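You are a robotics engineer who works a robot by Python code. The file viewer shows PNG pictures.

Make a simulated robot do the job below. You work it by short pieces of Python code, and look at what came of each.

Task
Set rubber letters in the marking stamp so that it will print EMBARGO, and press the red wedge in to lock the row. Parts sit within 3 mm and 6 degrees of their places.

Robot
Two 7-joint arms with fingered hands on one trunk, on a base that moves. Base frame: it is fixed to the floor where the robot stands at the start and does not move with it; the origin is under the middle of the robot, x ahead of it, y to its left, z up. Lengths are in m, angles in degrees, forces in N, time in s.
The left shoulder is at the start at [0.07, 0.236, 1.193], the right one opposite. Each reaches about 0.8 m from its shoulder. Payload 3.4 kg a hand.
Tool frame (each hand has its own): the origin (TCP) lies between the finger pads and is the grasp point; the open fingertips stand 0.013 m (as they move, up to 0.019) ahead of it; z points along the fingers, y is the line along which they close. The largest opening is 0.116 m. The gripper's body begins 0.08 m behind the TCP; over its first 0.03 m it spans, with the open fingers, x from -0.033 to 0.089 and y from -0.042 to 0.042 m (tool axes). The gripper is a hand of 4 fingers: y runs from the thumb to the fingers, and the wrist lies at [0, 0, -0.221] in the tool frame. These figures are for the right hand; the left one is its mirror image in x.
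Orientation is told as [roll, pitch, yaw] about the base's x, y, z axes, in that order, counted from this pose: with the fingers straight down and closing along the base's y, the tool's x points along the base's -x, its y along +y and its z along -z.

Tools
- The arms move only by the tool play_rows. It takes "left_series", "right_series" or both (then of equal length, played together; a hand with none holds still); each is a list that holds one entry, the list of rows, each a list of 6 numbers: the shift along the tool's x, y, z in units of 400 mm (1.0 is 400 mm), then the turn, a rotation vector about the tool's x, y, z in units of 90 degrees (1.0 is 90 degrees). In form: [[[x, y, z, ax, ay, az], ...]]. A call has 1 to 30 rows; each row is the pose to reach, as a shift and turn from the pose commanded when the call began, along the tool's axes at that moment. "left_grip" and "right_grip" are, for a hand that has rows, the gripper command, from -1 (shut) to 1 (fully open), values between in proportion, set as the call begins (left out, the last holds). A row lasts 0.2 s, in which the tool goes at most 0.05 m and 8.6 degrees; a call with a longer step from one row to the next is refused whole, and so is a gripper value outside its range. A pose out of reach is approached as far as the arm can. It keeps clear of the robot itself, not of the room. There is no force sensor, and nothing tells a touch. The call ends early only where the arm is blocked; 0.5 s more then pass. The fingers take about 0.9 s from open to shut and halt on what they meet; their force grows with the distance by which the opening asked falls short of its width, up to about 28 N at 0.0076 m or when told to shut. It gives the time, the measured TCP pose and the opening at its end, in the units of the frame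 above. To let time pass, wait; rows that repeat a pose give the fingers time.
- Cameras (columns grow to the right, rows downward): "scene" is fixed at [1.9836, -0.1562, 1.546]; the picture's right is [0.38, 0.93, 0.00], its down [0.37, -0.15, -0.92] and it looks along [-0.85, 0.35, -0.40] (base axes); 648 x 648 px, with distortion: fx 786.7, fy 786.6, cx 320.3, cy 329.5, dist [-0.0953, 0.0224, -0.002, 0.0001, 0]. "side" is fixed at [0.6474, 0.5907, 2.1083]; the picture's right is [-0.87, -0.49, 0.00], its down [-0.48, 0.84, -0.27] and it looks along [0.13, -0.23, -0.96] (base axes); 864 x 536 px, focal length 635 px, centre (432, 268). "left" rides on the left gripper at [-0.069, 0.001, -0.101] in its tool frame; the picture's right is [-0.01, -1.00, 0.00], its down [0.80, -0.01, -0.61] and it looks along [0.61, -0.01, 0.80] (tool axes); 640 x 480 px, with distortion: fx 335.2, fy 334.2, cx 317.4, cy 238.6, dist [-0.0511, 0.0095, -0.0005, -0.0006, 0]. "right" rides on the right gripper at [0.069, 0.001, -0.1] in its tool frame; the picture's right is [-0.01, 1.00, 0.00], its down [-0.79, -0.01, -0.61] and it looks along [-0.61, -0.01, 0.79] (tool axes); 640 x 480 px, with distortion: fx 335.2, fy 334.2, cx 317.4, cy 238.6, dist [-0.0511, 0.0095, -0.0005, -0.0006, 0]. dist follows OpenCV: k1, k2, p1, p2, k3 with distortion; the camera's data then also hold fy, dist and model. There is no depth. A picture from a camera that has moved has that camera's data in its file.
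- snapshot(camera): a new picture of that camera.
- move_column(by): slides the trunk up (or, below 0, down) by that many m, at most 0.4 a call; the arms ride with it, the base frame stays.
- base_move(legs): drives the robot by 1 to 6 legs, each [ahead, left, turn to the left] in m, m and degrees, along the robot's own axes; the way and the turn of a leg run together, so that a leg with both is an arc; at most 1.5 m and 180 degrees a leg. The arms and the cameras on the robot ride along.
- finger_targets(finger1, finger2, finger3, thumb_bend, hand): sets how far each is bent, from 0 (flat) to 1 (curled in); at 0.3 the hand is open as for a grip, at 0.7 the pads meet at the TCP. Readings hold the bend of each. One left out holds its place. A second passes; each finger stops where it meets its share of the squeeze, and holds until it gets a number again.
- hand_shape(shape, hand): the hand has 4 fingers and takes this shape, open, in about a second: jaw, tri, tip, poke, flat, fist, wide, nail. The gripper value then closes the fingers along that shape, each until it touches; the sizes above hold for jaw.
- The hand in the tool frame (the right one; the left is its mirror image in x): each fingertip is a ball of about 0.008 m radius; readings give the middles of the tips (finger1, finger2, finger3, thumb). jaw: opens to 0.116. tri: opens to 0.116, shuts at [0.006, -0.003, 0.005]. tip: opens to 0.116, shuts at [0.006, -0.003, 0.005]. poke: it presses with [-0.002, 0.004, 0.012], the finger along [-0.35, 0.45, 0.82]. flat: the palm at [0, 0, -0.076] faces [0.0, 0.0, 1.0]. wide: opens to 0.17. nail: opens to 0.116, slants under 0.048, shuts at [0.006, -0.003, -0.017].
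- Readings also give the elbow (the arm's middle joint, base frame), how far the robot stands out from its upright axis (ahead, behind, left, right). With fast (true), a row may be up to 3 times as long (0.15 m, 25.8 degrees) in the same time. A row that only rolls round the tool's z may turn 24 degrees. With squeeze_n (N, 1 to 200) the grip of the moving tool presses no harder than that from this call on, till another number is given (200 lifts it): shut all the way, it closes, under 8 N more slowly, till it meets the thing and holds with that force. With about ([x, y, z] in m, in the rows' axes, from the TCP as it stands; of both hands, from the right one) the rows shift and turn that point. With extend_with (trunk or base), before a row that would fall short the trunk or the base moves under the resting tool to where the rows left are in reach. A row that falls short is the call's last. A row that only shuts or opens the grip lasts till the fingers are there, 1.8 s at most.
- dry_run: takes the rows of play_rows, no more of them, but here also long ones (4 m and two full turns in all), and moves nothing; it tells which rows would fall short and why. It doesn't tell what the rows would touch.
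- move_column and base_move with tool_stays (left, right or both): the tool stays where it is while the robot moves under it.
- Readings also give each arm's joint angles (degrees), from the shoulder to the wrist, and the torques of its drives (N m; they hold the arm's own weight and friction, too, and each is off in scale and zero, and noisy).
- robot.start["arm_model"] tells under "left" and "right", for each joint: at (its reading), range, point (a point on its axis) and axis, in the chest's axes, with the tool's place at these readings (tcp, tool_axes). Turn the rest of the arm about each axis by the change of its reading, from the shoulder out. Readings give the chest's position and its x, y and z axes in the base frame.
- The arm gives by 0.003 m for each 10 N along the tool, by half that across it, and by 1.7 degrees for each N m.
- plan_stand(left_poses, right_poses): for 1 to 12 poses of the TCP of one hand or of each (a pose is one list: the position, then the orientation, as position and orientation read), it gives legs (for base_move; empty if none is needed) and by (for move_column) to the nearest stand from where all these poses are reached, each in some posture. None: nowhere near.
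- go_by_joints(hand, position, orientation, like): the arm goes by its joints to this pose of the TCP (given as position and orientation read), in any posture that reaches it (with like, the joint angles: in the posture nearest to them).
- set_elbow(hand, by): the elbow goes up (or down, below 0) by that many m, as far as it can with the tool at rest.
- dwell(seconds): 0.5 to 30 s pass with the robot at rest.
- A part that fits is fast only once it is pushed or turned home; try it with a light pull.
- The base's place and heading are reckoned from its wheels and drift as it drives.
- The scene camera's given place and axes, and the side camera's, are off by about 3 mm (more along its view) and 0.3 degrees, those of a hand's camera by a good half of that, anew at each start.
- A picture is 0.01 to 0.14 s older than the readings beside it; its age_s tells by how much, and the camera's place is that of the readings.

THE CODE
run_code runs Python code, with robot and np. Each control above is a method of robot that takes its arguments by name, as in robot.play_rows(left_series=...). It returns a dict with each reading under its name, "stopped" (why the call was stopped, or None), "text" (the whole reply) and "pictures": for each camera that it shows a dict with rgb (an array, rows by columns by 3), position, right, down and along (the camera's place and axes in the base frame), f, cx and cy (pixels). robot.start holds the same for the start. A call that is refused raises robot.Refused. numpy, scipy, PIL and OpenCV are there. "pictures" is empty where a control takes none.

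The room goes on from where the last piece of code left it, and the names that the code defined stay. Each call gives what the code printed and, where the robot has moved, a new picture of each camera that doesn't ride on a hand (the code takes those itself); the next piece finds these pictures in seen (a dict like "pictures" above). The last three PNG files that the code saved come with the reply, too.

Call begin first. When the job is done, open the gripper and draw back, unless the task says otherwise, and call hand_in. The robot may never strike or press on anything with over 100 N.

Request:
begin()

```text
The code runs in /workdir/runs/start0.
time: 0.0
left_position: [0.3069, 0.4273, 1.0742]
left_orientation: [-0.1, 0.2, 0.0]
left_grip_width: 0.1159
left_shape: jaw
left_bend: [0.3, 0.3, 0.3, 0.3]
left_fingertips: [[-0.0189, 0.0669, 0.0047], [0.0194, 0.066, 0.0047], [0.0185, -0.0666, 0.0048], [-0.0195, -0.0667, 0.0049]]
left_joint angles: [-51.8, 75.9, 77.6, 124.8, 97.2, -115.3, 113.3]
left_joint torques: [3.29, 6.65, 5.32, -0.6, -0.17, 0.0, 0.04]
left_elbow: [0.0436, 0.5083, 1.1648]
right_position: [0.411, -0.0109, 1.0628]
right_orientation: [-0.1, 0.1, -0.1]
right_grip_width: 0.1158
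right_shape: jaw
right_bend: [0.3, 0.3, 0.3, 0.3]
right_fingertips: [[0.0193, 0.0663, 0.0041], [-0.0193, 0.066, 0.0051], [-0.0201, -0.0663, 0.0052], [0.0185, -0.0661, 0.005]]
right_joint angles: [80.0, 14.5, -63.2, 99.6, 83.7, -115.2, -8.6]
right_joint torques: [12.53, -0.32, 5.99, 0.67, 0.04, -0.06, 0.04]
right_elbow: [0.3413, -0.2799, 1.158]
trunk travel left (down, up): [-0.7, 0.24]
robot x, y, heading: [-0.0027, 0.0045, -0.1]
stands out: [0.452, 0.263, 0.571, 0.343]
chest position: [0.0025, 0.0019, 1.1929]
chest axes: [[1.0, 0.0, -0.0021], [0.0, 1.0, -0.0015], [0.0021, 0.0015, 1.0]]
at 0 s; pictures: scene, side
```

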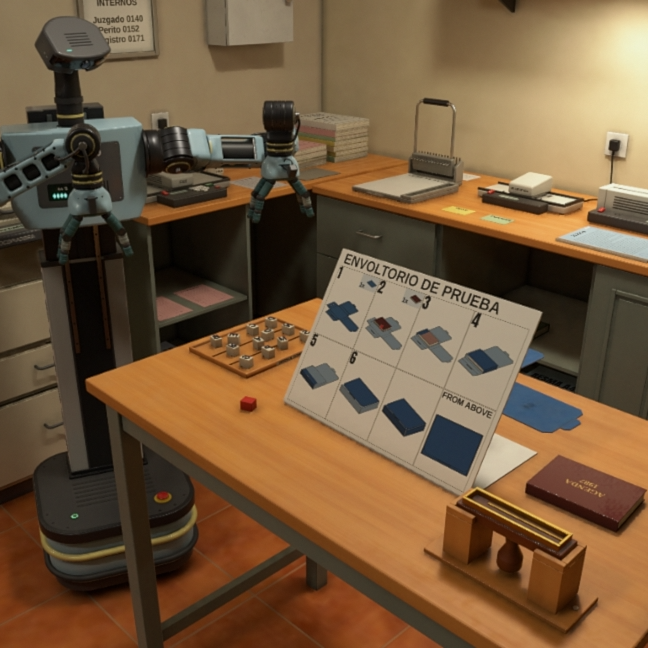

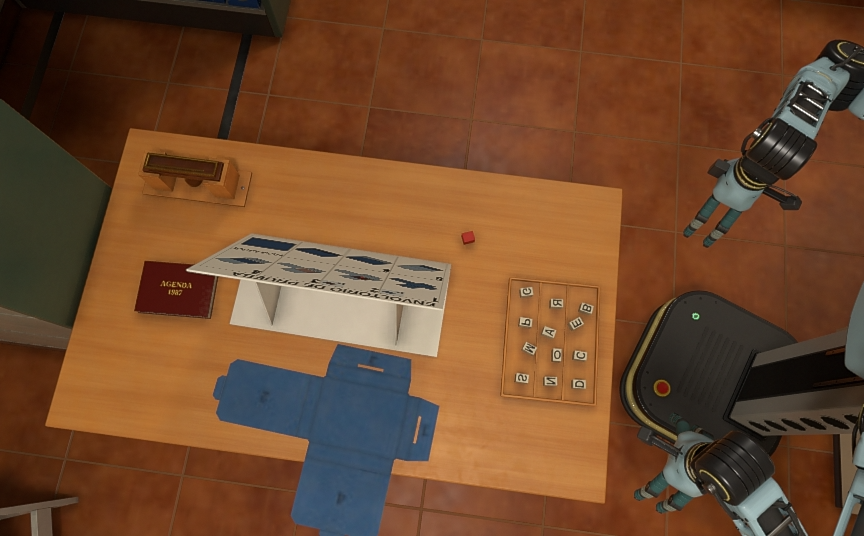

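```python
import numpy as np, cv2, json
from PIL import Image
print(robot.start.keys())
for k,v in robot.start['pictures'].items():
    print(k, {a:b for a,b in v.items() if a!='rgb'})
print(robot.start['arm_model'])
def save(rgb,name,box=None,s=1):
    im=Image.fromarray(np.asarray(rgb).astype(np.uint8))
    if box: im=im.crop(box)
    if s!=1: im=im.resize((int(im.width*s),int(im.height*s)),Image.LANCZOS)
    im.save(name)
P0=robot.start['pictures']
save(P0['side']['rgb'],'a.png',(480,260,620,420),6)
save(P0['side']['rgb'],'b.png',(120,130,270,220),7)
save(P0['scene']['rgb'],'c.png',(410,470,620,648),5)
```

```text
dict_keys(['stopped', 'text', 'time', 'left_position', 'left_orientation', 'left_grip_width', 'left_shape', 'left_bend', 'left_fingertips', 'left_joint angles', 'left_joint torques', 'left_elbow', 'right_position', 'right_orientation', 'right_grip_width', 'right_shape', 'right_bend', 'right_fingertips', 'right_joint angles', 'right_joint torques', 'right_elbow', 'trunk travel left (down, up)', 'robot x, y, heading', 'stands out', 'chest position', 'chest axes', 'pictures', 'arm_model'])
scene {'position': array([ 1.9836, -0.1562,  1.546 ]), 'right': array([0.3779, 0.9259, 0.    ]), 'down': array([ 0.3704, -0.1512, -0.9165]), 'along': array([-0.8485,  0.3463, -0.4001]), 'f': 786.7, 'cx': 320.3, 'cy': 329.5, 'fy': 786.6, 'dist': array([-0.0953,  0.0224, -0.002 ,  0.0001,  0.    ]), 'model': 'radial', 'age_s': 0.076}
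right {'position': array([ 0.3402, -0.0091,  1.1635]), 'right': array([ 0.0075,  1.    , -0.0024]), 'down': array([ 0.7958, -0.0046,  0.6054]), 'along': array([ 0.6054, -0.0065, -0.7959]), 'f': 335.2, 'cx': 317.4, 'cy': 238.6, 'fy': 334.2, 'dist': array([-0.0511,  0.0095, -0.0005, -0.0006,  0.    ]), 'model': 'radial', 'age_s': 0.094}
left {'position': array([0.375 , 0.4282, 1.1759]), 'right': array([ 0.0095, -1.    ,  0.0018]), 'down': array([-0.7934, -0.0065,  0.6087]), 'along': array([-0.6087, -0.0073, -0.7934]), 'f': 335.2, 'cx': 317.4, 'cy': 238.6, 'fy': 334.2, 'dist': array([-0.0511,  0.0095, -0.0005, -0.0006,  0.    ]), 'model': 'radial', 'age_s': 0.07}
side {'position': array([0.6474, 0.5907, 2.1083]), 'right': array([-0.8689, -0.495 ,  0.    ]), 'down': array([-0.4772,  0.8377, -0.2657]), 'along': array([ 0.1315, -0.2309, -0.964 ]), 'f': 635.1, 'cx': 432.0, 'cy': 268.0, 'age_s': 0.08}
{'left': {'at': [-51.84, 75.86, 77.63, 124.82, 97.24, -115.32, 113.31], 'range': [[-66.0, 170.0], [-23.0, 147.0], [-147.0, 147.0], [2.0, 144.0], [-164.0, 164.0], [-115.0, 115.0], [-172.0, 172.0]], 'point': [[0.0675, 0.1674, 0.0005], [0.0675, 0.2343, 0.0006], [0.0518, 0.3139, -0.0117], [0.0402, 0.5064, -0.0284], [0.1305, 0.4983, 0.0166], [0.3016, 0.4244, 0.1053], [0.3018, 0.4245, 0.0503]], 'axis': [[0.0, -1.0, -0.0015], [0.6194, 0.0012, -0.7851], [0.1918, -0.9699, 0.1499], [0.442, -0.051, -0.8956], [-0.8289, 0.3583, -0.4295], [-0.3958, -0.9183, -0.0023], [-0.0027, -0.0014, 1.0]], 'slides': [False, False, False, False, False, False, False], 'tcp': [0.3022, 0.4247, -0.1161], 'tool_axes': [[-1.0, 0.0001, -0.0027], [0.0001, 1.0, 0.0014], [0.0027, 0.0014, -1.0]]}, 'right': {'at': [79.96, 14.53, -63.25, 99.62, 83.66, -115.23, -8.65], 'range': [[-66.0, 170.0], [-23.0, 147.0], [-147.0, 147.0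], [2.0, 144.0], [-164.0, 164.0], [-115.0, 115.0], [-172.0, 172.0]], 'point': [[0.0675, -0.171, 0.0], [0.0675, -0.2379, -0.0001], [0.1458, -0.2584, -0.0138], [0.3369, -0.2817, -0.0342], [0.3783, -0.1978, 0.0046], [0.4061, -0.0134, 0.093], [0.4063, -0.0133, 0.038]], 'axis': [[0.0, -1.0, -0.0015], [-0.1724, 0.0015, -0.985], [0.9535, -0.2507, -0.1672], [0.0427, -0.4371, 0.8984], [0.1347, 0.8935, 0.4283], [0.9886, -0.1504, 0.0028], [0.0032, 0.0019, -1.0]], 'slides': [False, False, False, False, False, False, False], 'tcp': [0.4068, -0.013, -0.1284], 'tool_axes': [[-1.0, 0.0001, -0.0032], [0.0001, 1.0, 0.0019], [0.0032, 0.0019, -1.0]]}}
at 0 s; pictures: a.png, b.png, c.png
```

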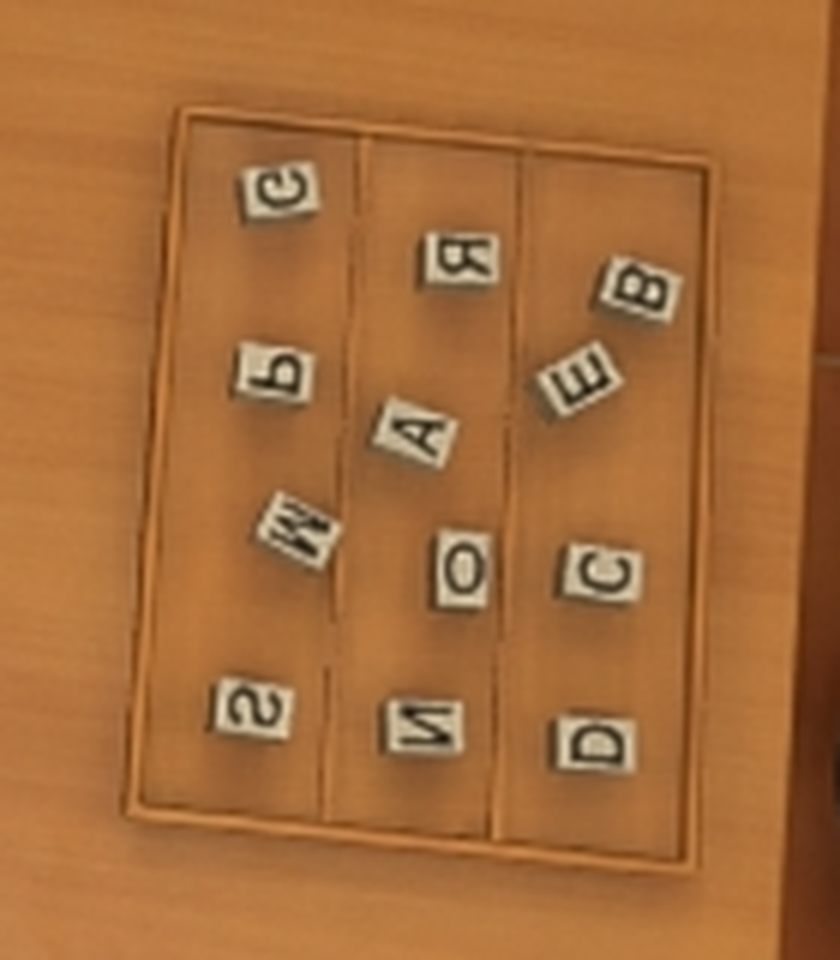

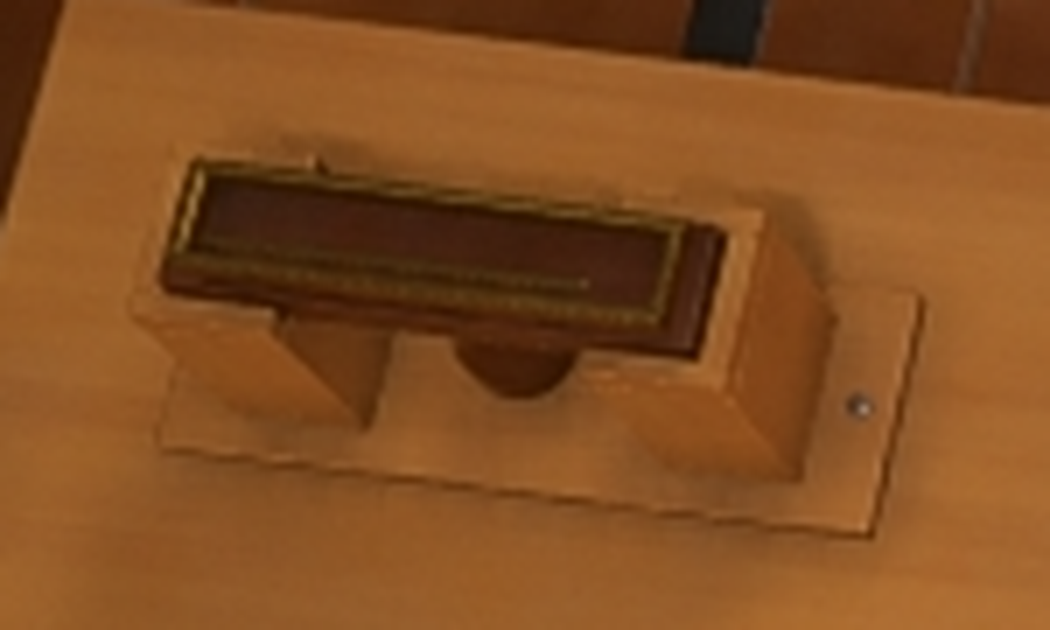

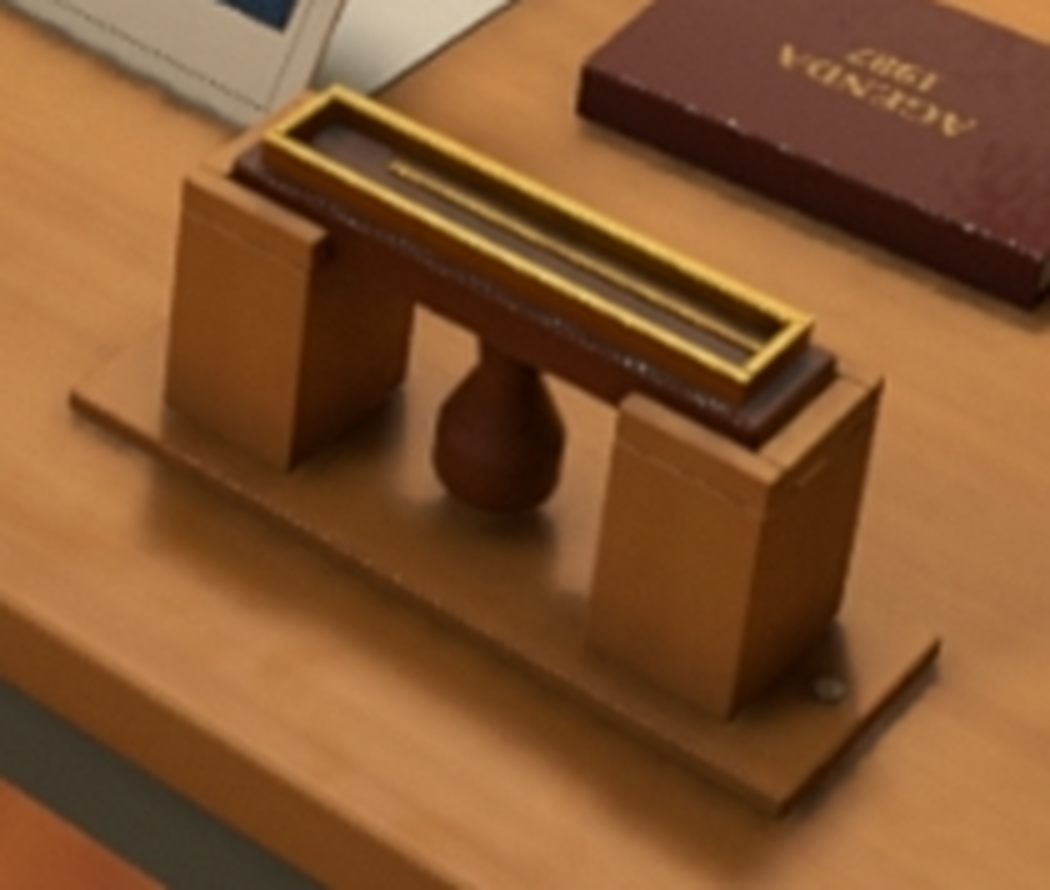

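```python
def Kof(c):
    return np.array([[c['f'],0,c['cx']],[0,c.get('fy',c['f']),c['cy']],[0,0,1.]])
def Dof(c): return np.array(c.get('dist',np.zeros(5)),float)
def Rof(c):
    R=np.array([c['right'],c['down'],c['along']],float)
    u,s,vt=np.linalg.svd(R); return u@vt
def ray(c,uv):
    p=cv2.undistortPoints(np.array([[uv]],float),Kof(c),Dof(c))[0,0]
    d=Rof(c).T@np.array([p[0],p[1],1.]); return np.array(c['position'],float), d/np.linalg.norm(d)
def onz(c,uv,z):
    o,d=ray(c,uv); return o+d*(z-o[2])/d[2]
def proj(c,X):
    X=np.atleast_2d(np.array(X,float)); Y=(X-np.array(c['position']))@Rof(c).T
    p,_=cv2.projectPoints(Y,np.zeros(3),np.zeros(3),Kof(c),Dof(c)); return p[:,0,:]
def tri(obs):
    A=np.zeros((3,3));b=np.zeros(3);rs=[]
    for c,uv in obs:
        o,d=ray(c,uv);M=np.eye(3)-np.outer(d,d);A+=M;b+=M@o;rs.append((M,o))
    X=np.linalg.solve(A,b); return X,[float(np.linalg.norm(M@(X-o))) for M,o in rs]
np.set_printoptions(precision=4,suppress=True,linewidth=150)
sc,sd=P0['scene'],P0['side']
print('table corner',tri([(sc,(86,380)),(sd,(622,189))]))
print('wedge',tri([(sc,(248,401)),(sd,(468,237))]))
def b(u,v): return (120+u/7-.5,130+v/7-.5)
def c_(u,v): return (410+u/5-.5,470+v/5-.5)
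print('stamp c1',tri([(sc,c_(262,138)),(sd,b(686,220))]))
print('stamp c2',tri([(sc,c_(336,86)),(sd,b(665,318))]))
print('stamp c3',tri([(sc,c_(812,320)),(sd,b(172,255))]))
print('stamp c4',tri([(sc,c_(746,383)),(sd,b(197,160))]))
print('sign top L',tri([(sc,(343,248)),(sd,(446,309))]))
print('sign top R',tri([(sc,(543,311)),(sd,(186,271))]))
save(P0['scene']['rgb'],'a.png',(180,300,320,420),7)
save(P0['right']['rgb'],'b.png')
save(P0['left']['rgb'],'c.png')
```

```text
table corner (array([ 0.5533, -0.0665,  0.8444]), [0.0011592262276451186, 0.0011592262276451785])
wedge (array([0.7847, 0.1954, 0.8624]), [0.00262639849700339, 0.0026263984970032726])
stamp c1 (array([1.2836, 0.3293, 0.948 ]), [0.003225487436662189, 0.003225487436661889])
stamp c2 (array([1.2716, 0.358 , 0.9487]), [0.0022781706979471033, 0.0022781706979471644])
stamp c3 (array([1.4021, 0.4109, 0.9501]), [0.0031797487227411335, 0.0031797487227414162])
stamp c4 (array([1.414 , 0.383 , 0.9489]), [0.003677295803147837, 0.003677295803147999])
sign top L (array([0.7305, 0.3997, 1.1096]), [0.00011731838572504734, 0.00011731838572511856])
sign top R (array([1.1255, 0.5514, 1.1125]), [0.00373641059416636, 0.0037364105941663068])
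at 0 s; pictures: a.png, b.png, c.png
```

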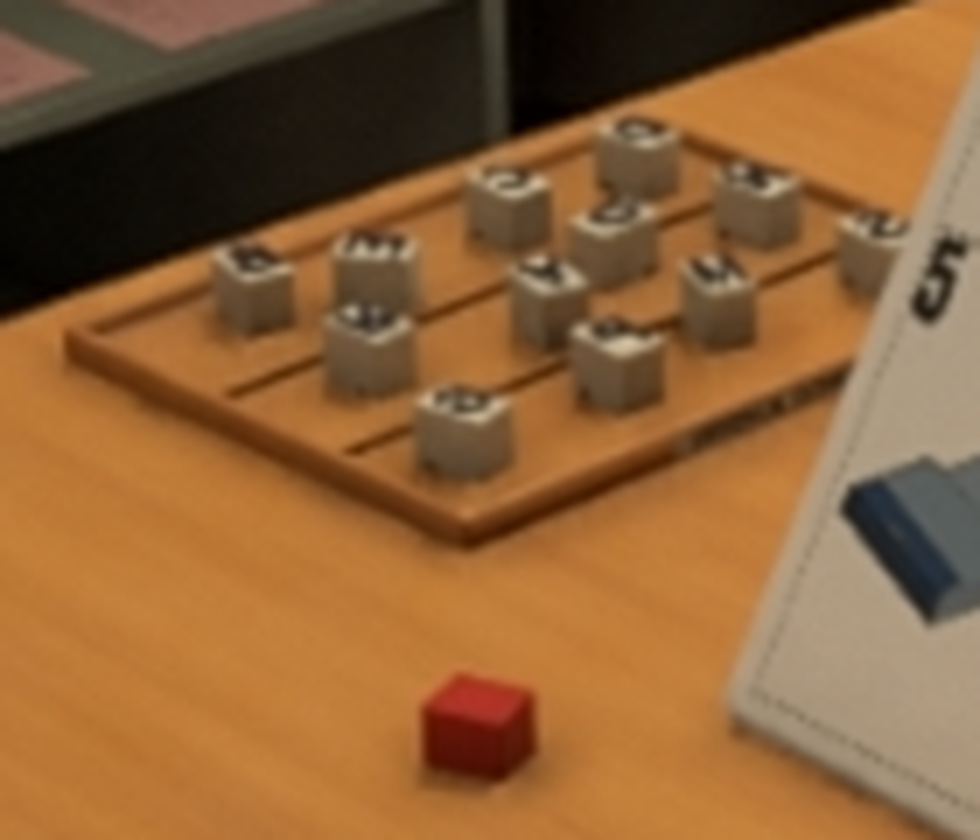

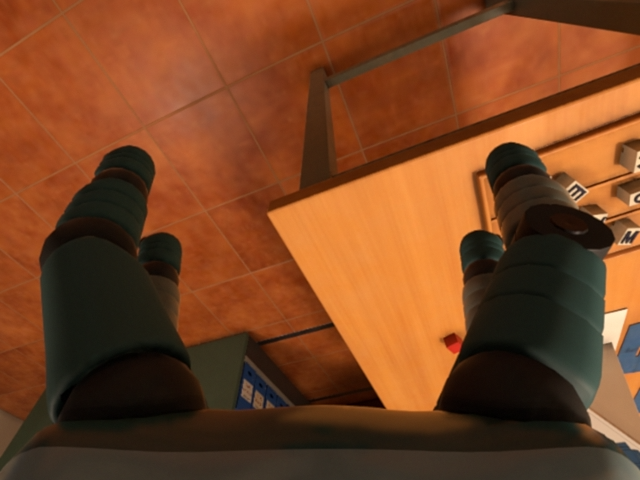

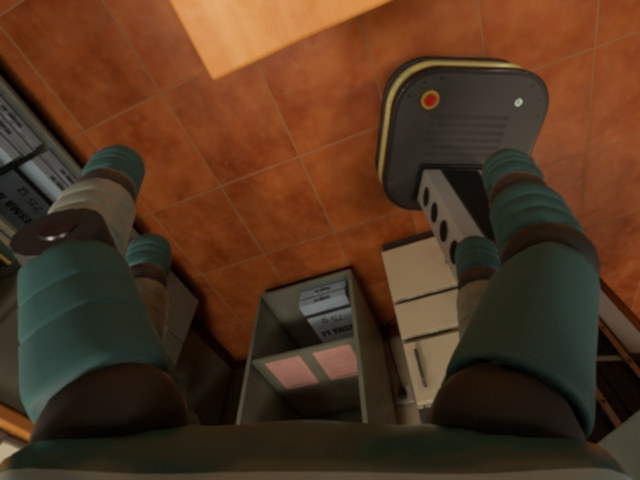

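```python
def ortho(c,z,x0,x1,y0,y1,res,th=0.,org=(0,0),grid=None):
    # image: right = +x', up = +y' (frame turned by th about org)
    xs=np.arange(x0,x1,res); ys=np.arange(y1,y0,-res)
    X,Y=np.meshgrid(xs,ys); ct,st=np.cos(th),np.sin(th)
    W=np.stack([org[0]+ct*X-st*Y,org[1]+st*X+ct*Y,np.full_like(X,z)],-1).reshape(-1,3)
    Yc=(W-np.array(c['position']))@Rof(c).T
    x=Yc[:,0]/Yc[:,2];y=Yc[:,1]/Yc[:,2];k=Dof(c);r2=x*x+y*y
    rad=1+k[0]*r2+k[1]*r2*r2
    xd=x*rad+2*k[2]*x*y+k[3]*(r2+2*x*x); yd=y*rad+k[2]*(r2+2*y*y)+2*k[3]*x*y
    K=Kof(c);u=K[0,0]*xd+K[0,2];v=K[1,1]*yd+K[1,2]
    bad=(Yc[:,2]<=0)|(r2>2.5);u[bad]=-10
    im=cv2.remap(np.asarray(c['rgb']).astype(np.uint8),u.reshape(X.shape).astype(np.float32),v.reshape(X.shape).astype(np.float32),cv2.INTER_CUBIC)
    if grid:
        ov=im.copy()
        for gx in np.arange(np.ceil(x0/grid)*grid,x1,grid):
            i=int(round((gx-x0)/res));cv2.line(ov,(i,0),(i,im.shape[0]),(0,255,255),1);cv2.putText(im,'%.3g'%round(gx,4),(i+2,12),0,0.4,(255,255,255));cv2.putText(ov,'%.3g'%round(gx,4),(i+2,12),0,0.4,(255,255,255))
        for gy in np.arange(np.ceil(y0/grid)*grid,y1,grid):
            j=int(round((y1-gy)/res));cv2.line(ov,(0,j),(im.shape[1],j),(0,255,255),1);cv2.putText(im,'%.3g'%round(gy,4),(2,j-2),0,0.4,(255,255,255));cv2.putText(ov,'%.3g'%round(gy,4),(2,j-2),0,0.4,(255,255,255))
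        im=cv2.addWeighted(im,0.7,ov,0.3,0)
    return im
for uv in [(622,189),(130,128),(46,426),(604,502)]: print(onz(sd,uv,0.848))
save(ortho(sd,0.848,-0.4,2.2,-1.0,1.4,0.003,grid=0.2),'a.png')
save(ortho(sd,0.0,-0.6,2.6,-1.4,1.6,0.004,grid=0.2),'b.png')
save(ortho(P0['right'],0.0,-0.6,2.6,-1.4,1.6,0.004,grid=0.2),'c.png')
```

```text
[ 0.5539 -0.0634  0.848 ]
[1.5519 0.3399 0.848 ]
[1.3091 0.9312 0.848 ]
[0.3155 0.5239 0.848 ]
at 0 s; pictures: a.png, b.png, c.png
```

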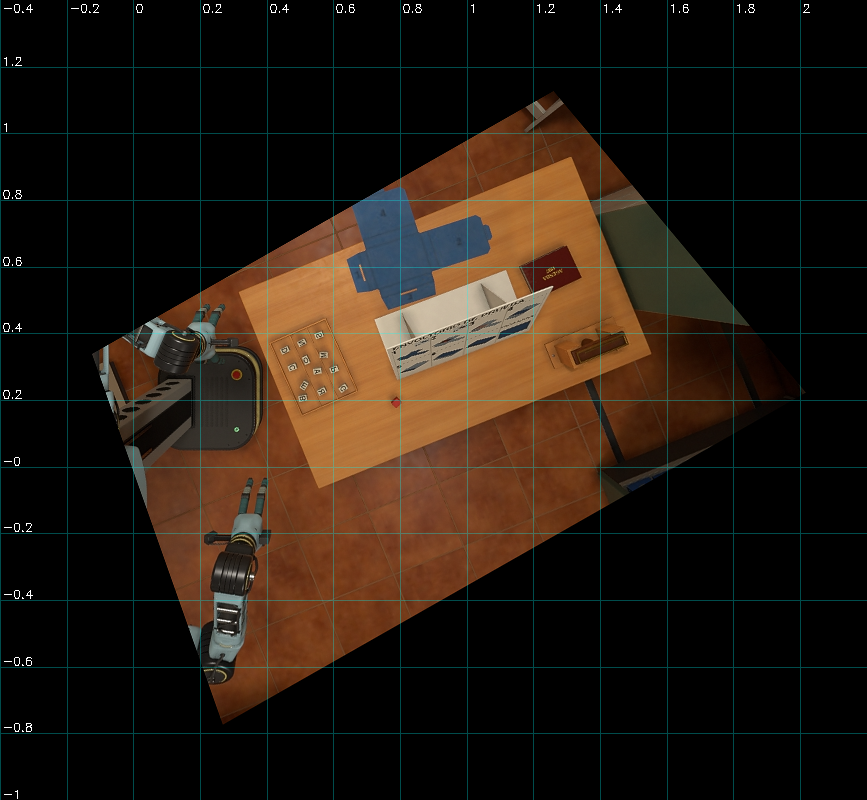

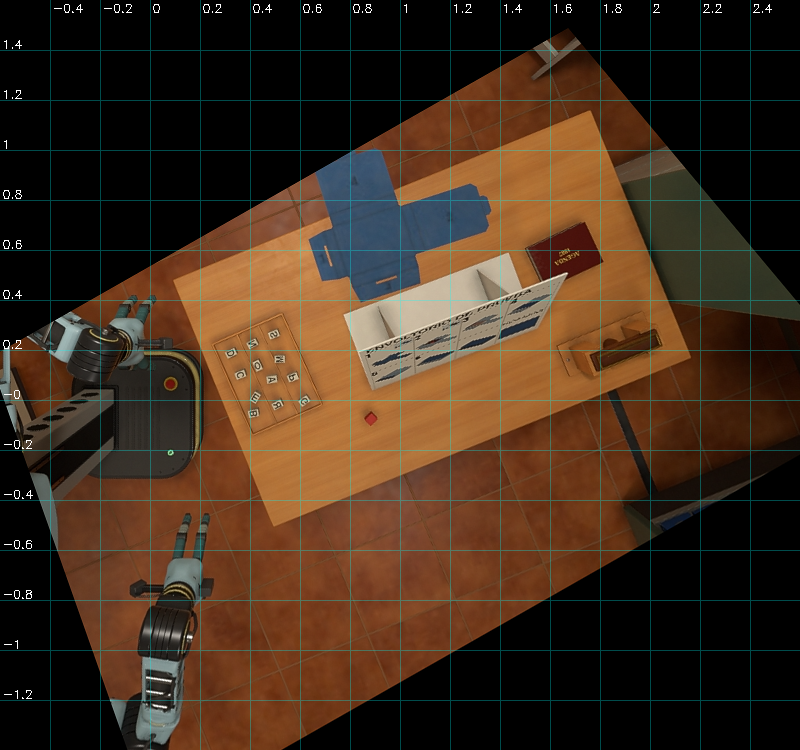

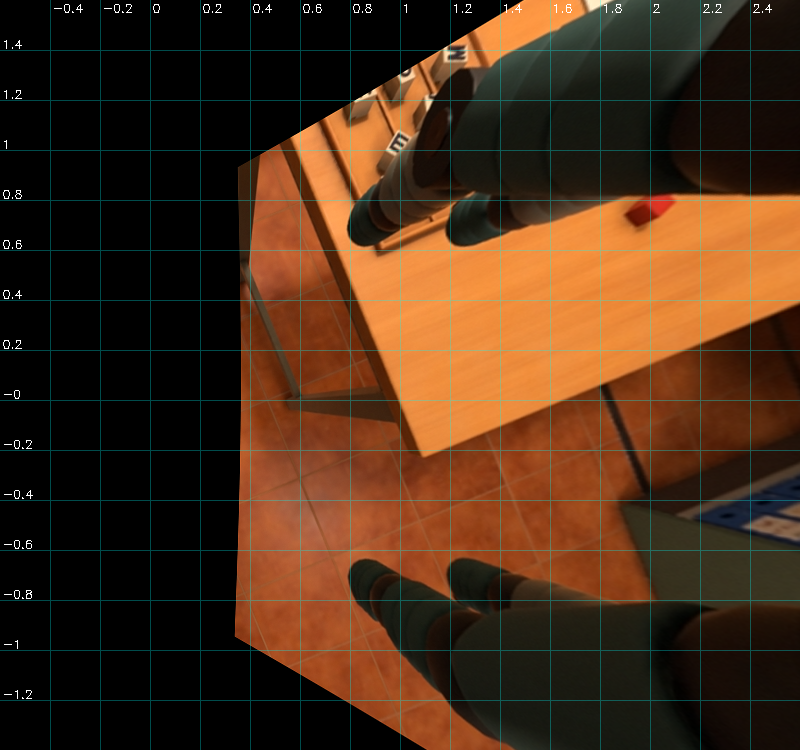

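```python
import time
from scipy.spatial.transform import Rotation as Ro
TH=np.radians(22.0); ORG=np.array([0.554,-0.064,0])
RT=Ro.from_euler('z',TH).as_matrix()
def T2B(p): return ORG+RT@np.array(p,float)
def B2T(p): return RT.T@(np.array(p,float)-ORG)
R0=np.diag([-1.,1,-1])
def ori2R(o): return Ro.from_euler('xyz',o,degrees=True).as_matrix()@R0
def R2ori(R): return Ro.from_matrix(R@R0.T).as_euler('xyz',degrees=True)
for n,p in [('wedge',[0.7847,0.1954,0.8624]),('c1',[1.2836,0.3293,0.948]),('c2',[1.2716,0.358,0.9487]),('c3',[1.4021,0.4109,0.9501]),('c4',[1.414,0.383,0.9489]),('sL',[0.7305,0.3997,1.1096]),('sR',[1.1255,0.5514,1.1125])]: print(n,B2T(p))
Lpx={'G':(280,190),'R':(462,258),'B':(642,290),'P':(276,373),'E':(581,378),'A':(416,433),'M':(300,530),'O':(463,568),'C':(603,573),'S':(255,708),'N':(426,727),'D':(596,743)}
L0={}
for k,(u,v) in Lpx.items():
    L0[k]=B2T(onz(sd,(480+u/6-.5,260+v/6-.5),0.872)); print(k,L0[k])
save(ortho(sd,0.872,-0.05,0.4,0.1,0.52,0.0005,th=TH,org=ORG[:2],grid=0.05),'a.png')
print([m for m in dir(robot) if not m.startswith('_')])
```

```text
wedge [0.3111 0.1541 0.8624]
c1 [0.8238 0.0913 0.948 ]
c2 [0.8234 0.1225 0.9487]
c3 [0.9642 0.1226 0.9501]
c4 [0.9648 0.0923 0.9489]
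sL [0.3374 0.3638 1.1096]
sR [0.7604 0.3565 1.1125]
G [0.1843 0.2568 0.872 ]
R [0.1223 0.2718 0.872 ]
B [0.0624 0.2747 0.872 ]
P [0.1798 0.3186 0.872 ]
E [0.0803 0.3069 0.872 ]
A [0.1325 0.3323 0.872 ]
M [0.1672 0.3691 0.872 ]
O [0.1136 0.3744 0.872 ]
C [0.0685 0.3699 0.872 ]
S [0.1762 0.4282 0.872 ]
N [0.1212 0.4269 0.872 ]
D [0.0668 0.4246 0.872 ]
['Refused', 'start']
at 0 s; pictures: a.png
```

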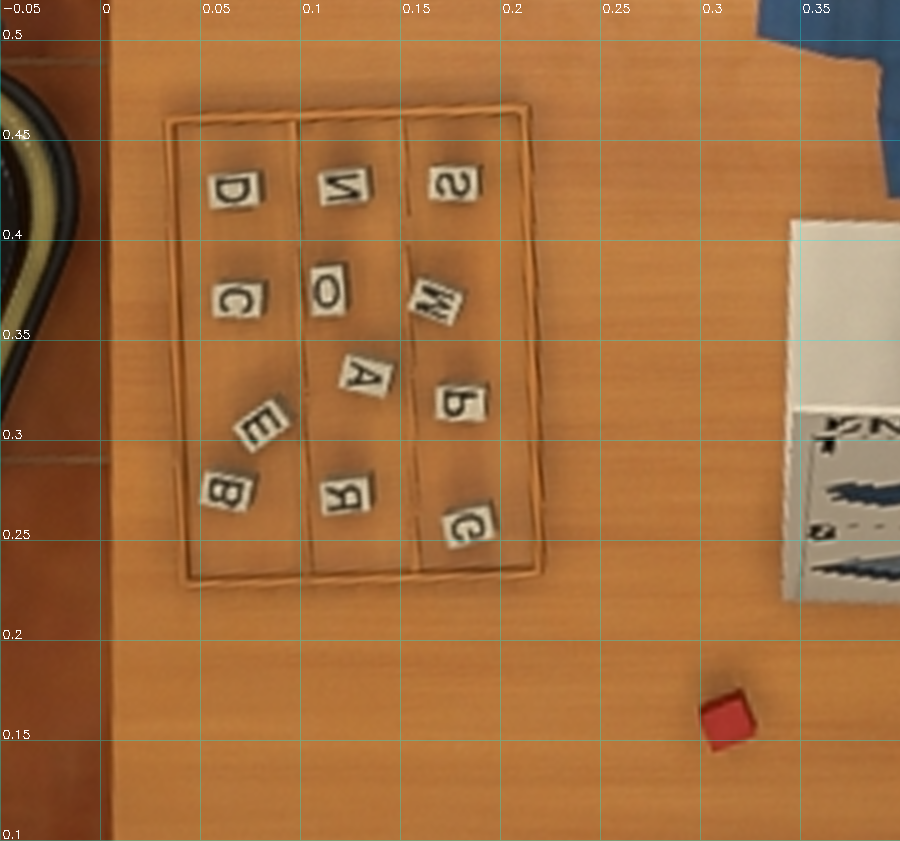

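```python
r=robot.snapshot(camera='right'); print(r.keys()); print(r['text'])
r=robot.hand_shape(shape='tip',hand='right'); print(r['text'])
ims=[]
for g in [1,0,-0.4,-0.6,-1]:
    r=robot.play_rows(right_series=[[[0,0,0,0,0,0]]],right_grip=g)
    print(g,r['time'],r['right_position'],r['right_grip_width'],r['right_fingertips'],r['right_bend'],list(r['pictures'].keys()))
    s=robot.snapshot(camera='right'); ims.append(s['pictures']['right']['rgb'])
save(np.vstack([np.hstack(ims[1:3]),np.hstack(ims[3:5])]),'a.png')
```

```text
dict_keys(['stopped', 'text', 'taken', 'pictures'])
taken
time: 0.9
left_position: [0.3068, 0.4278, 1.0745]
left_orientation: [-0.1, 0.2, 0.0]
left_grip_width: 0.1159
left_shape: jaw
left_bend: [0.3, 0.3, 0.3, 0.3]
left_fingertips: [[-0.0189, 0.0669, 0.0047], [0.0194, 0.066, 0.0047], [0.0185, -0.0666, 0.0048], [-0.0195, -0.0667, 0.0049]]
left_joint angles: [-51.8, 75.8, 77.6, 124.7, 97.3, -115.4, 113.2]
left_joint torques: [3.13, 6.46, 5.26, -0.48, -0.17, -0.02, 0.06]
left_elbow: [0.0436, 0.5083, 1.1648]
right_position: [0.4113, -0.0112, 1.0629]
right_orientation: [-0.1, 0.1, -0.1]
right_grip_width: 0.1158
right_shape: tip
right_bend: [0.3, 0.3, 0.3, 0.3]
right_fingertips: [[0.0193, 0.0663, 0.0041], [-0.0193, 0.066, 0.0051], [-0.0201, -0.0663, 0.0052], [0.0185, -0.0661, 0.005]]
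right_joint angles: [80.0, 14.5, -63.2, 99.5, 83.7, -115.3, -8.7]
right_joint torques: [12.7, 0.19, 6.42, 0.19, 0.04, -0.08, 0.03]
right_elbow: [0.3413, -0.2799, 1.158]
trunk travel left (down, up): [-0.7, 0.24]
robot x, y, heading: [-0.0027, 0.0045, -0.1]
stands out: [0.452, 0.263, 0.571, 0.343]
chest position: [0.0025, 0.0018, 1.1929]
chest axes: [[1.0, 0.0, -0.0021], [0.0, 1.0, -0.0014], [0.0021, 0.0014, 1.0]]
1 2.0 [0.4089, -0.011, 1.0643] 0.1158 [[0.0193, 0.0663, 0.0041], [-0.0193, 0.066, 0.0051], [-0.0201, -0.0663, 0.0052], [0.0185, -0.0661, 0.005]] [0.3, 0.3, 0.3, 0.3] []
0 3.5 [0.409, -0.011, 1.0642] 0.0577 [[0.0189, 0.0374, 0.0047], [-0.0186, 0.0377, 0.0058], [-0.0192, -0.0369, 0.0047], [0.019, -0.0369, 0.005]] [0.5, 0.5, 0.5, 0.5] []
-0.4 4.5 [0.409, -0.011, 1.0642] 0.029 [[0.0186, 0.018, 0.0022], [-0.0189, 0.0179, 0.0031], [-0.0184, -0.0184, 0.0024], [0.0187, -0.0208, 0.0029]] [0.64, 0.64, 0.64, 0.6] []
-0.6 5.2 [0.409, -0.011, 1.0642] 0.0229 [[0.0195, 0.0142, 0.0023], [-0.0196, 0.0139, 0.0022], [-0.0192, -0.0138, 0.003], [0.0189, -0.0176, 0.003]] [0.66, 0.66, 0.66, 0.62] []
-1 6.9 [0.409, -0.011, 1.0642] 0.0001 [[0.0184, 0.0042, 0.0034], [-0.0189, 0.0049, 0.0041], [-0.019, -0.0049, 0.0038], [0.0188, -0.0039, 0.0025]] [0.72, 0.72, 0.72, 0.72] []
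at 7 s; pictures: scene, side, a.png
```

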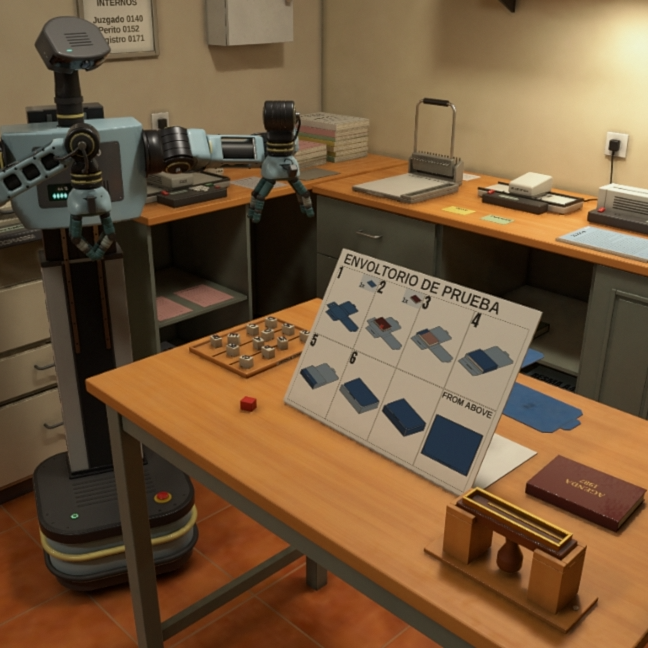

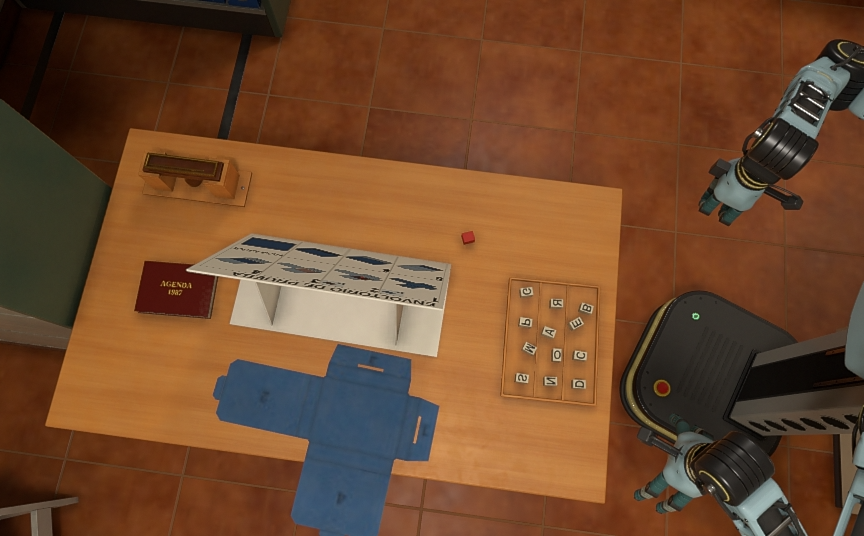

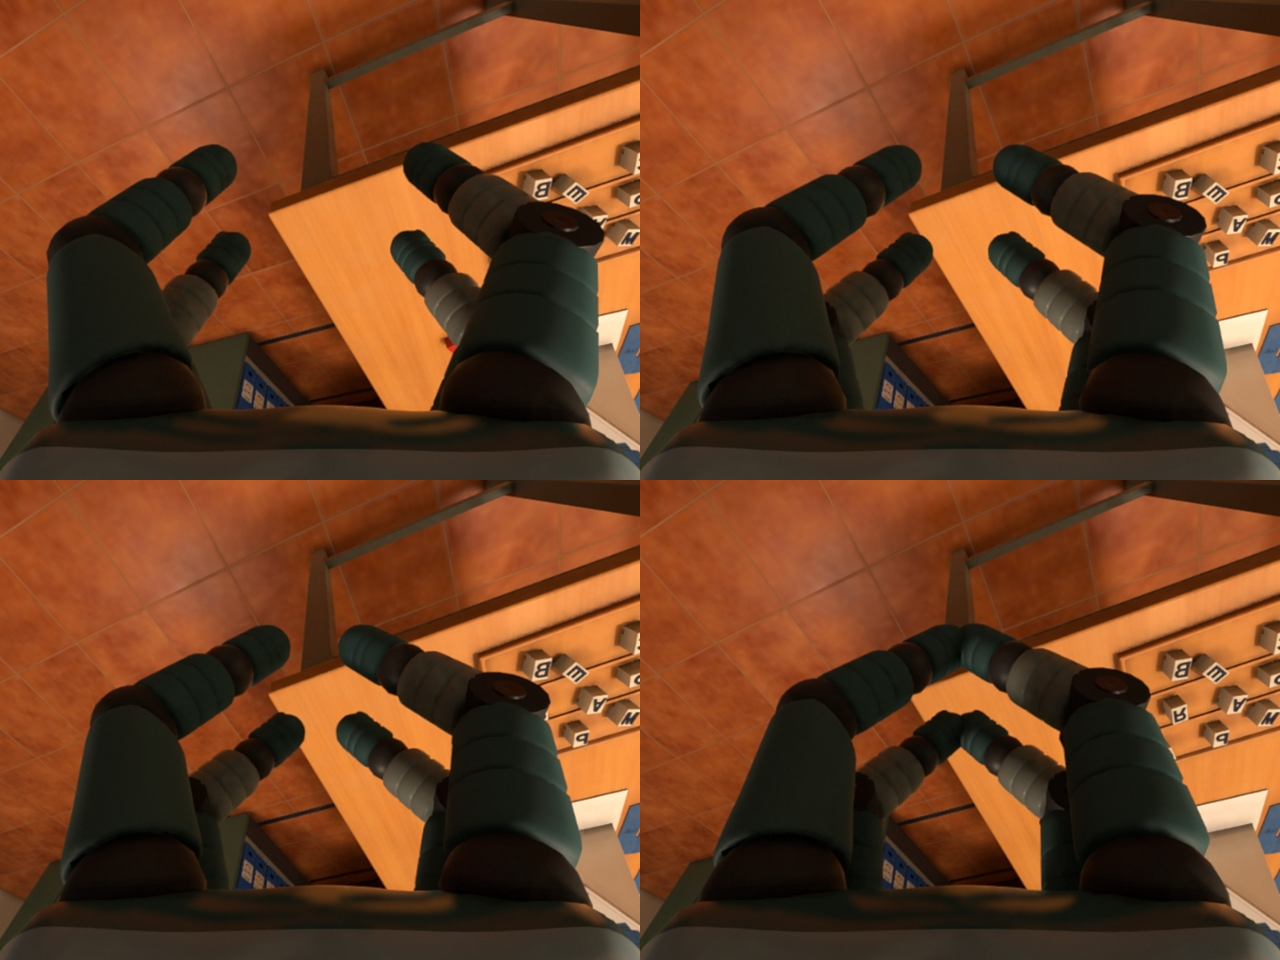

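```python
r=robot.play_rows(right_series=[[[0,0,0,0,0,0]]],right_grip=0)
ims=[];ims2=[]
for kw in [dict(finger2=0.0,finger3=0.0),dict(finger2=0.15,finger3=0.15,finger1=0.55,thumb_bend=0.55),dict(finger2=0.0,finger3=0.0,finger1=0.6,thumb_bend=0.6),dict(finger1=0.65,thumb_bend=0.65)]:
    r=robot.finger_targets(hand='right',**kw)
    print(kw,r['time'],r['right_grip_width'],r['right_fingertips'],r['right_bend'],r['right_shape'])
    ims.append(robot.snapshot(camera='right')['pictures']['right']['rgb'])
    ims2.append(cv2.resize(robot.snapshot(camera='scene')['pictures']['scene']['rgb'][160:280,30:150],None,fx=3,fy=3,interpolation=cv2.INTER_CUBIC))
save(np.vstack([np.hstack(ims[0:2]),np.hstack(ims[2:4])]),'a.png')
save(np.hstack(ims2),'b.png')
```

```text
{'finger2': 0.0, 'finger3': 0.0} 9.4 0.0594 [[0.0191, 0.0366, 0.0048], [-0.0183, 0.0765, -0.0031], [-0.0194, -0.077, -0.0025], [0.0186, -0.0369, 0.0046]] [0.5, 0.18, 0.18, 0.5] fingers
{'finger2': 0.15, 'finger3': 0.15, 'finger1': 0.55, 'thumb_bend': 0.55} 10.4 0.0459 [[0.0192, 0.0299, 0.0043], [-0.0187, 0.0793, -0.0024], [-0.0192, -0.08, -0.0019], [0.0188, -0.0307, 0.0045]] [0.55, 0.14, 0.14, 0.55] fingers
{'finger2': 0.0, 'finger3': 0.0, 'finger1': 0.6, 'thumb_bend': 0.6} 11.3 0.0299 [[0.0184, 0.0234, 0.0044], [-0.0194, 0.0923, -0.0113], [-0.0191, -0.0915, -0.0109], [0.019, -0.022, 0.0045]] [0.6, 0.0, 0.0, 0.6] fingers
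{'finger1': 0.65, 'thumb_bend': 0.65} 12.2 0.0163 [[0.0194, 0.0167, 0.005], [-0.0194, 0.0923, -0.0113], [-0.0191, -0.0915, -0.0109], [0.0188, -0.0151, 0.005]] [0.65, 0.0, 0.0, 0.65] fingers
at 12 s; pictures: scene, side, a.png, b.png
```

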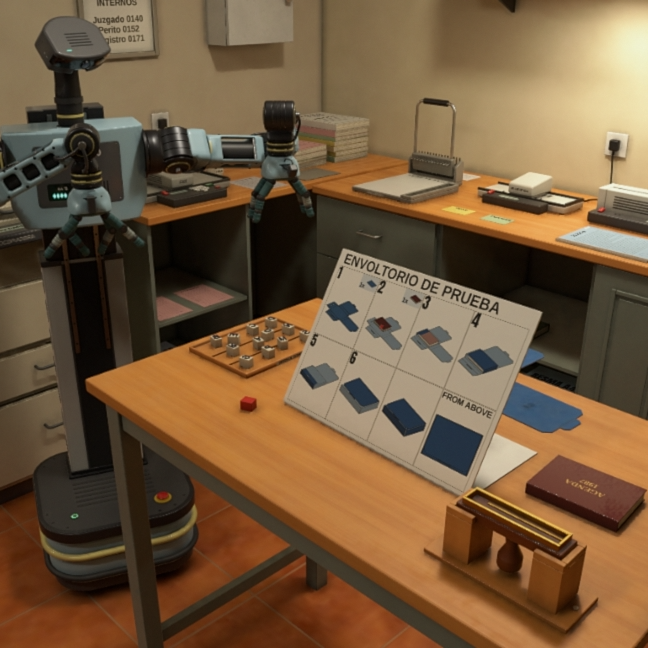

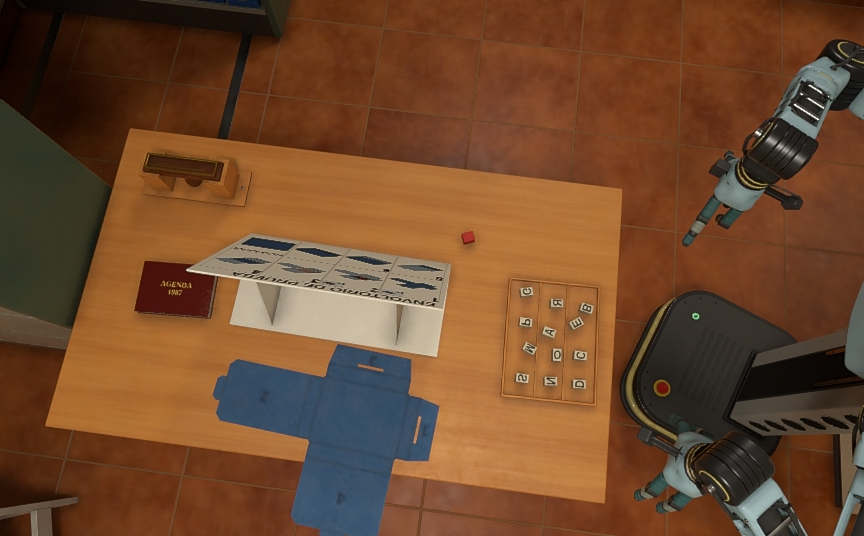

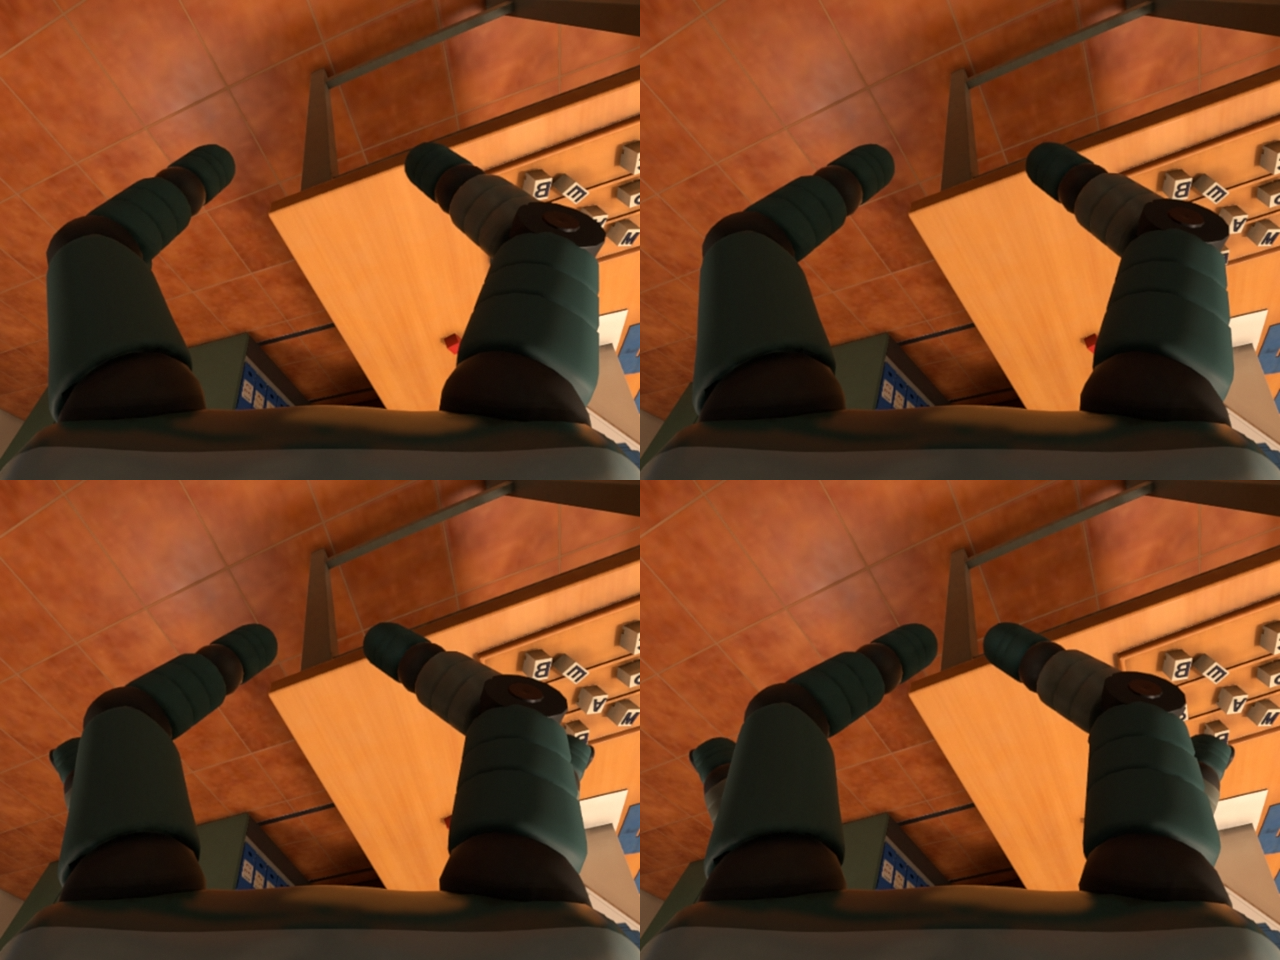

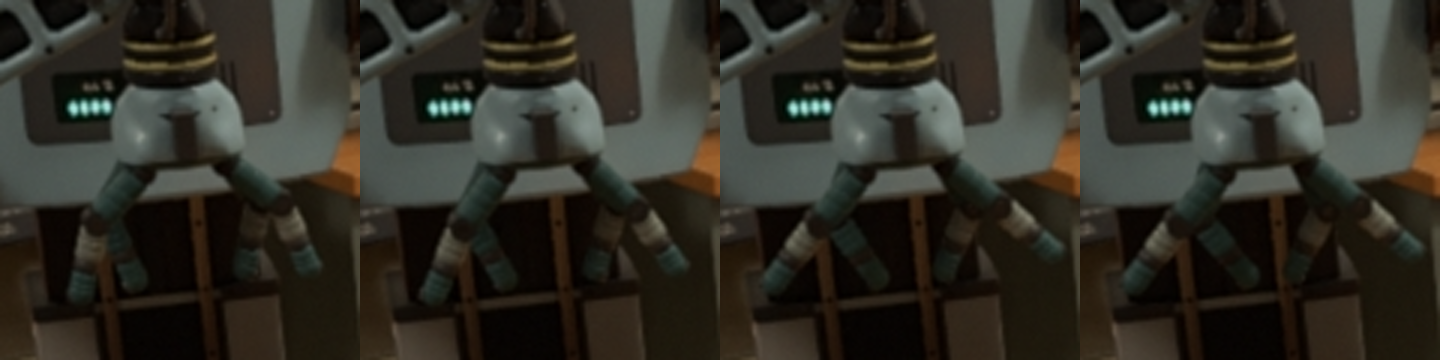

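```python
ST={}
def upd(r):
    if 'left_position' in r: ST.clear(); ST.update(r)
    if r.get('stopped'): print('STOPPED:',r['stopped'])
    return r
upd(r)
def pose(h): return np.array(ST[h+'_position'],float), ori2R(ST[h+'_orientation'])
def snap(c):
    return robot.snapshot(camera=c)['pictures'][c]
def rows_to(p0,Ra,p1,Rb,step=0.03,astep=7.0,hold=0):
    d=Ra.T@(np.array(p1)-p0); w=Ro.from_matrix(Ra.T@Rb).as_rotvec(degrees=True)
    n=int(max(1,np.ceil(np.linalg.norm(d)/step),np.ceil(np.linalg.norm(w)/astep)))
    rows=[list(np.r_[d*(i+1)/n/0.4,w*(i+1)/n/90].astype(float)) for i in range(n)]
    return rows+[rows[-1]]*hold
def play(h,rows,**kw):
    return upd(robot.play_rows(**{h+'_series':[[list(map(float,x)) for x in rows]]},**kw))
def move(h,p1,Rb=None,step=0.03,astep=7.0,**kw):
    for it in range(4):
        p0,Ra=pose(h)
        if Rb is None: Rb=Ra
        rows=rows_to(p0,Ra,p1,Rb,step,astep)
        r=play(h,rows[:30],**kw)
        if r.get('stopped') or len(rows)<=30: break
    p,R=pose(h); e=p-np.array(p1); a=Ro.from_matrix(R@Rb.T).as_rotvec(degrees=True)
    if np.linalg.norm(e)>0.003 or np.linalg.norm(a)>1.5: print('move err',e,a, r['text'][:300])
    return r
def dry(h,p1,Rb):
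    p0,Ra=pose(h); rows=rows_to(p0,Ra,p1,Rb,0.045,8)
    return robot.dry_run(**{h+'_series':[[list(map(float,x)) for x in rows[:30]]]})
def drive_to(x,y,hd):
    X,Y,H=ST['robot x, y, heading']; dh=(hd-H+180)%360-180
    c,s=np.cos(np.radians(H)),np.sin(np.radians(H))
    a=c*(x-X)+s*(y-Y); l=-s*(x-X)+c*(y-Y)
    legs=[]
    if np.hypot(a,l)>0.004: legs.append([float(a),float(l),0.])
    if abs(dh)>0.7: legs.append([0.,0.,float(dh)])
    if not legs: return
    r=upd(robot.base_move(legs=legs)); print('base',r['robot x, y, heading'],r['time']); return r
upd(robot.hand_shape(shape='jaw',hand='right'))
r=upd(robot.move_column(by=0.13)); print(r['left_position'],r['right_position'],r['chest position'])
drive_to(0.12,-0.45,0)
drive_to(0.50,-0.68,0)
```

```text
[0.3063, 0.4274, 1.2023] [0.4097, -0.0103, 1.1924] [0.0022, 0.0025, 1.3213]
base [0.1179, -0.4337, -0.1] 18.6
base [0.5067, -0.6778, 0.1] 21.6
at 22 s; pictures: scene, side
```

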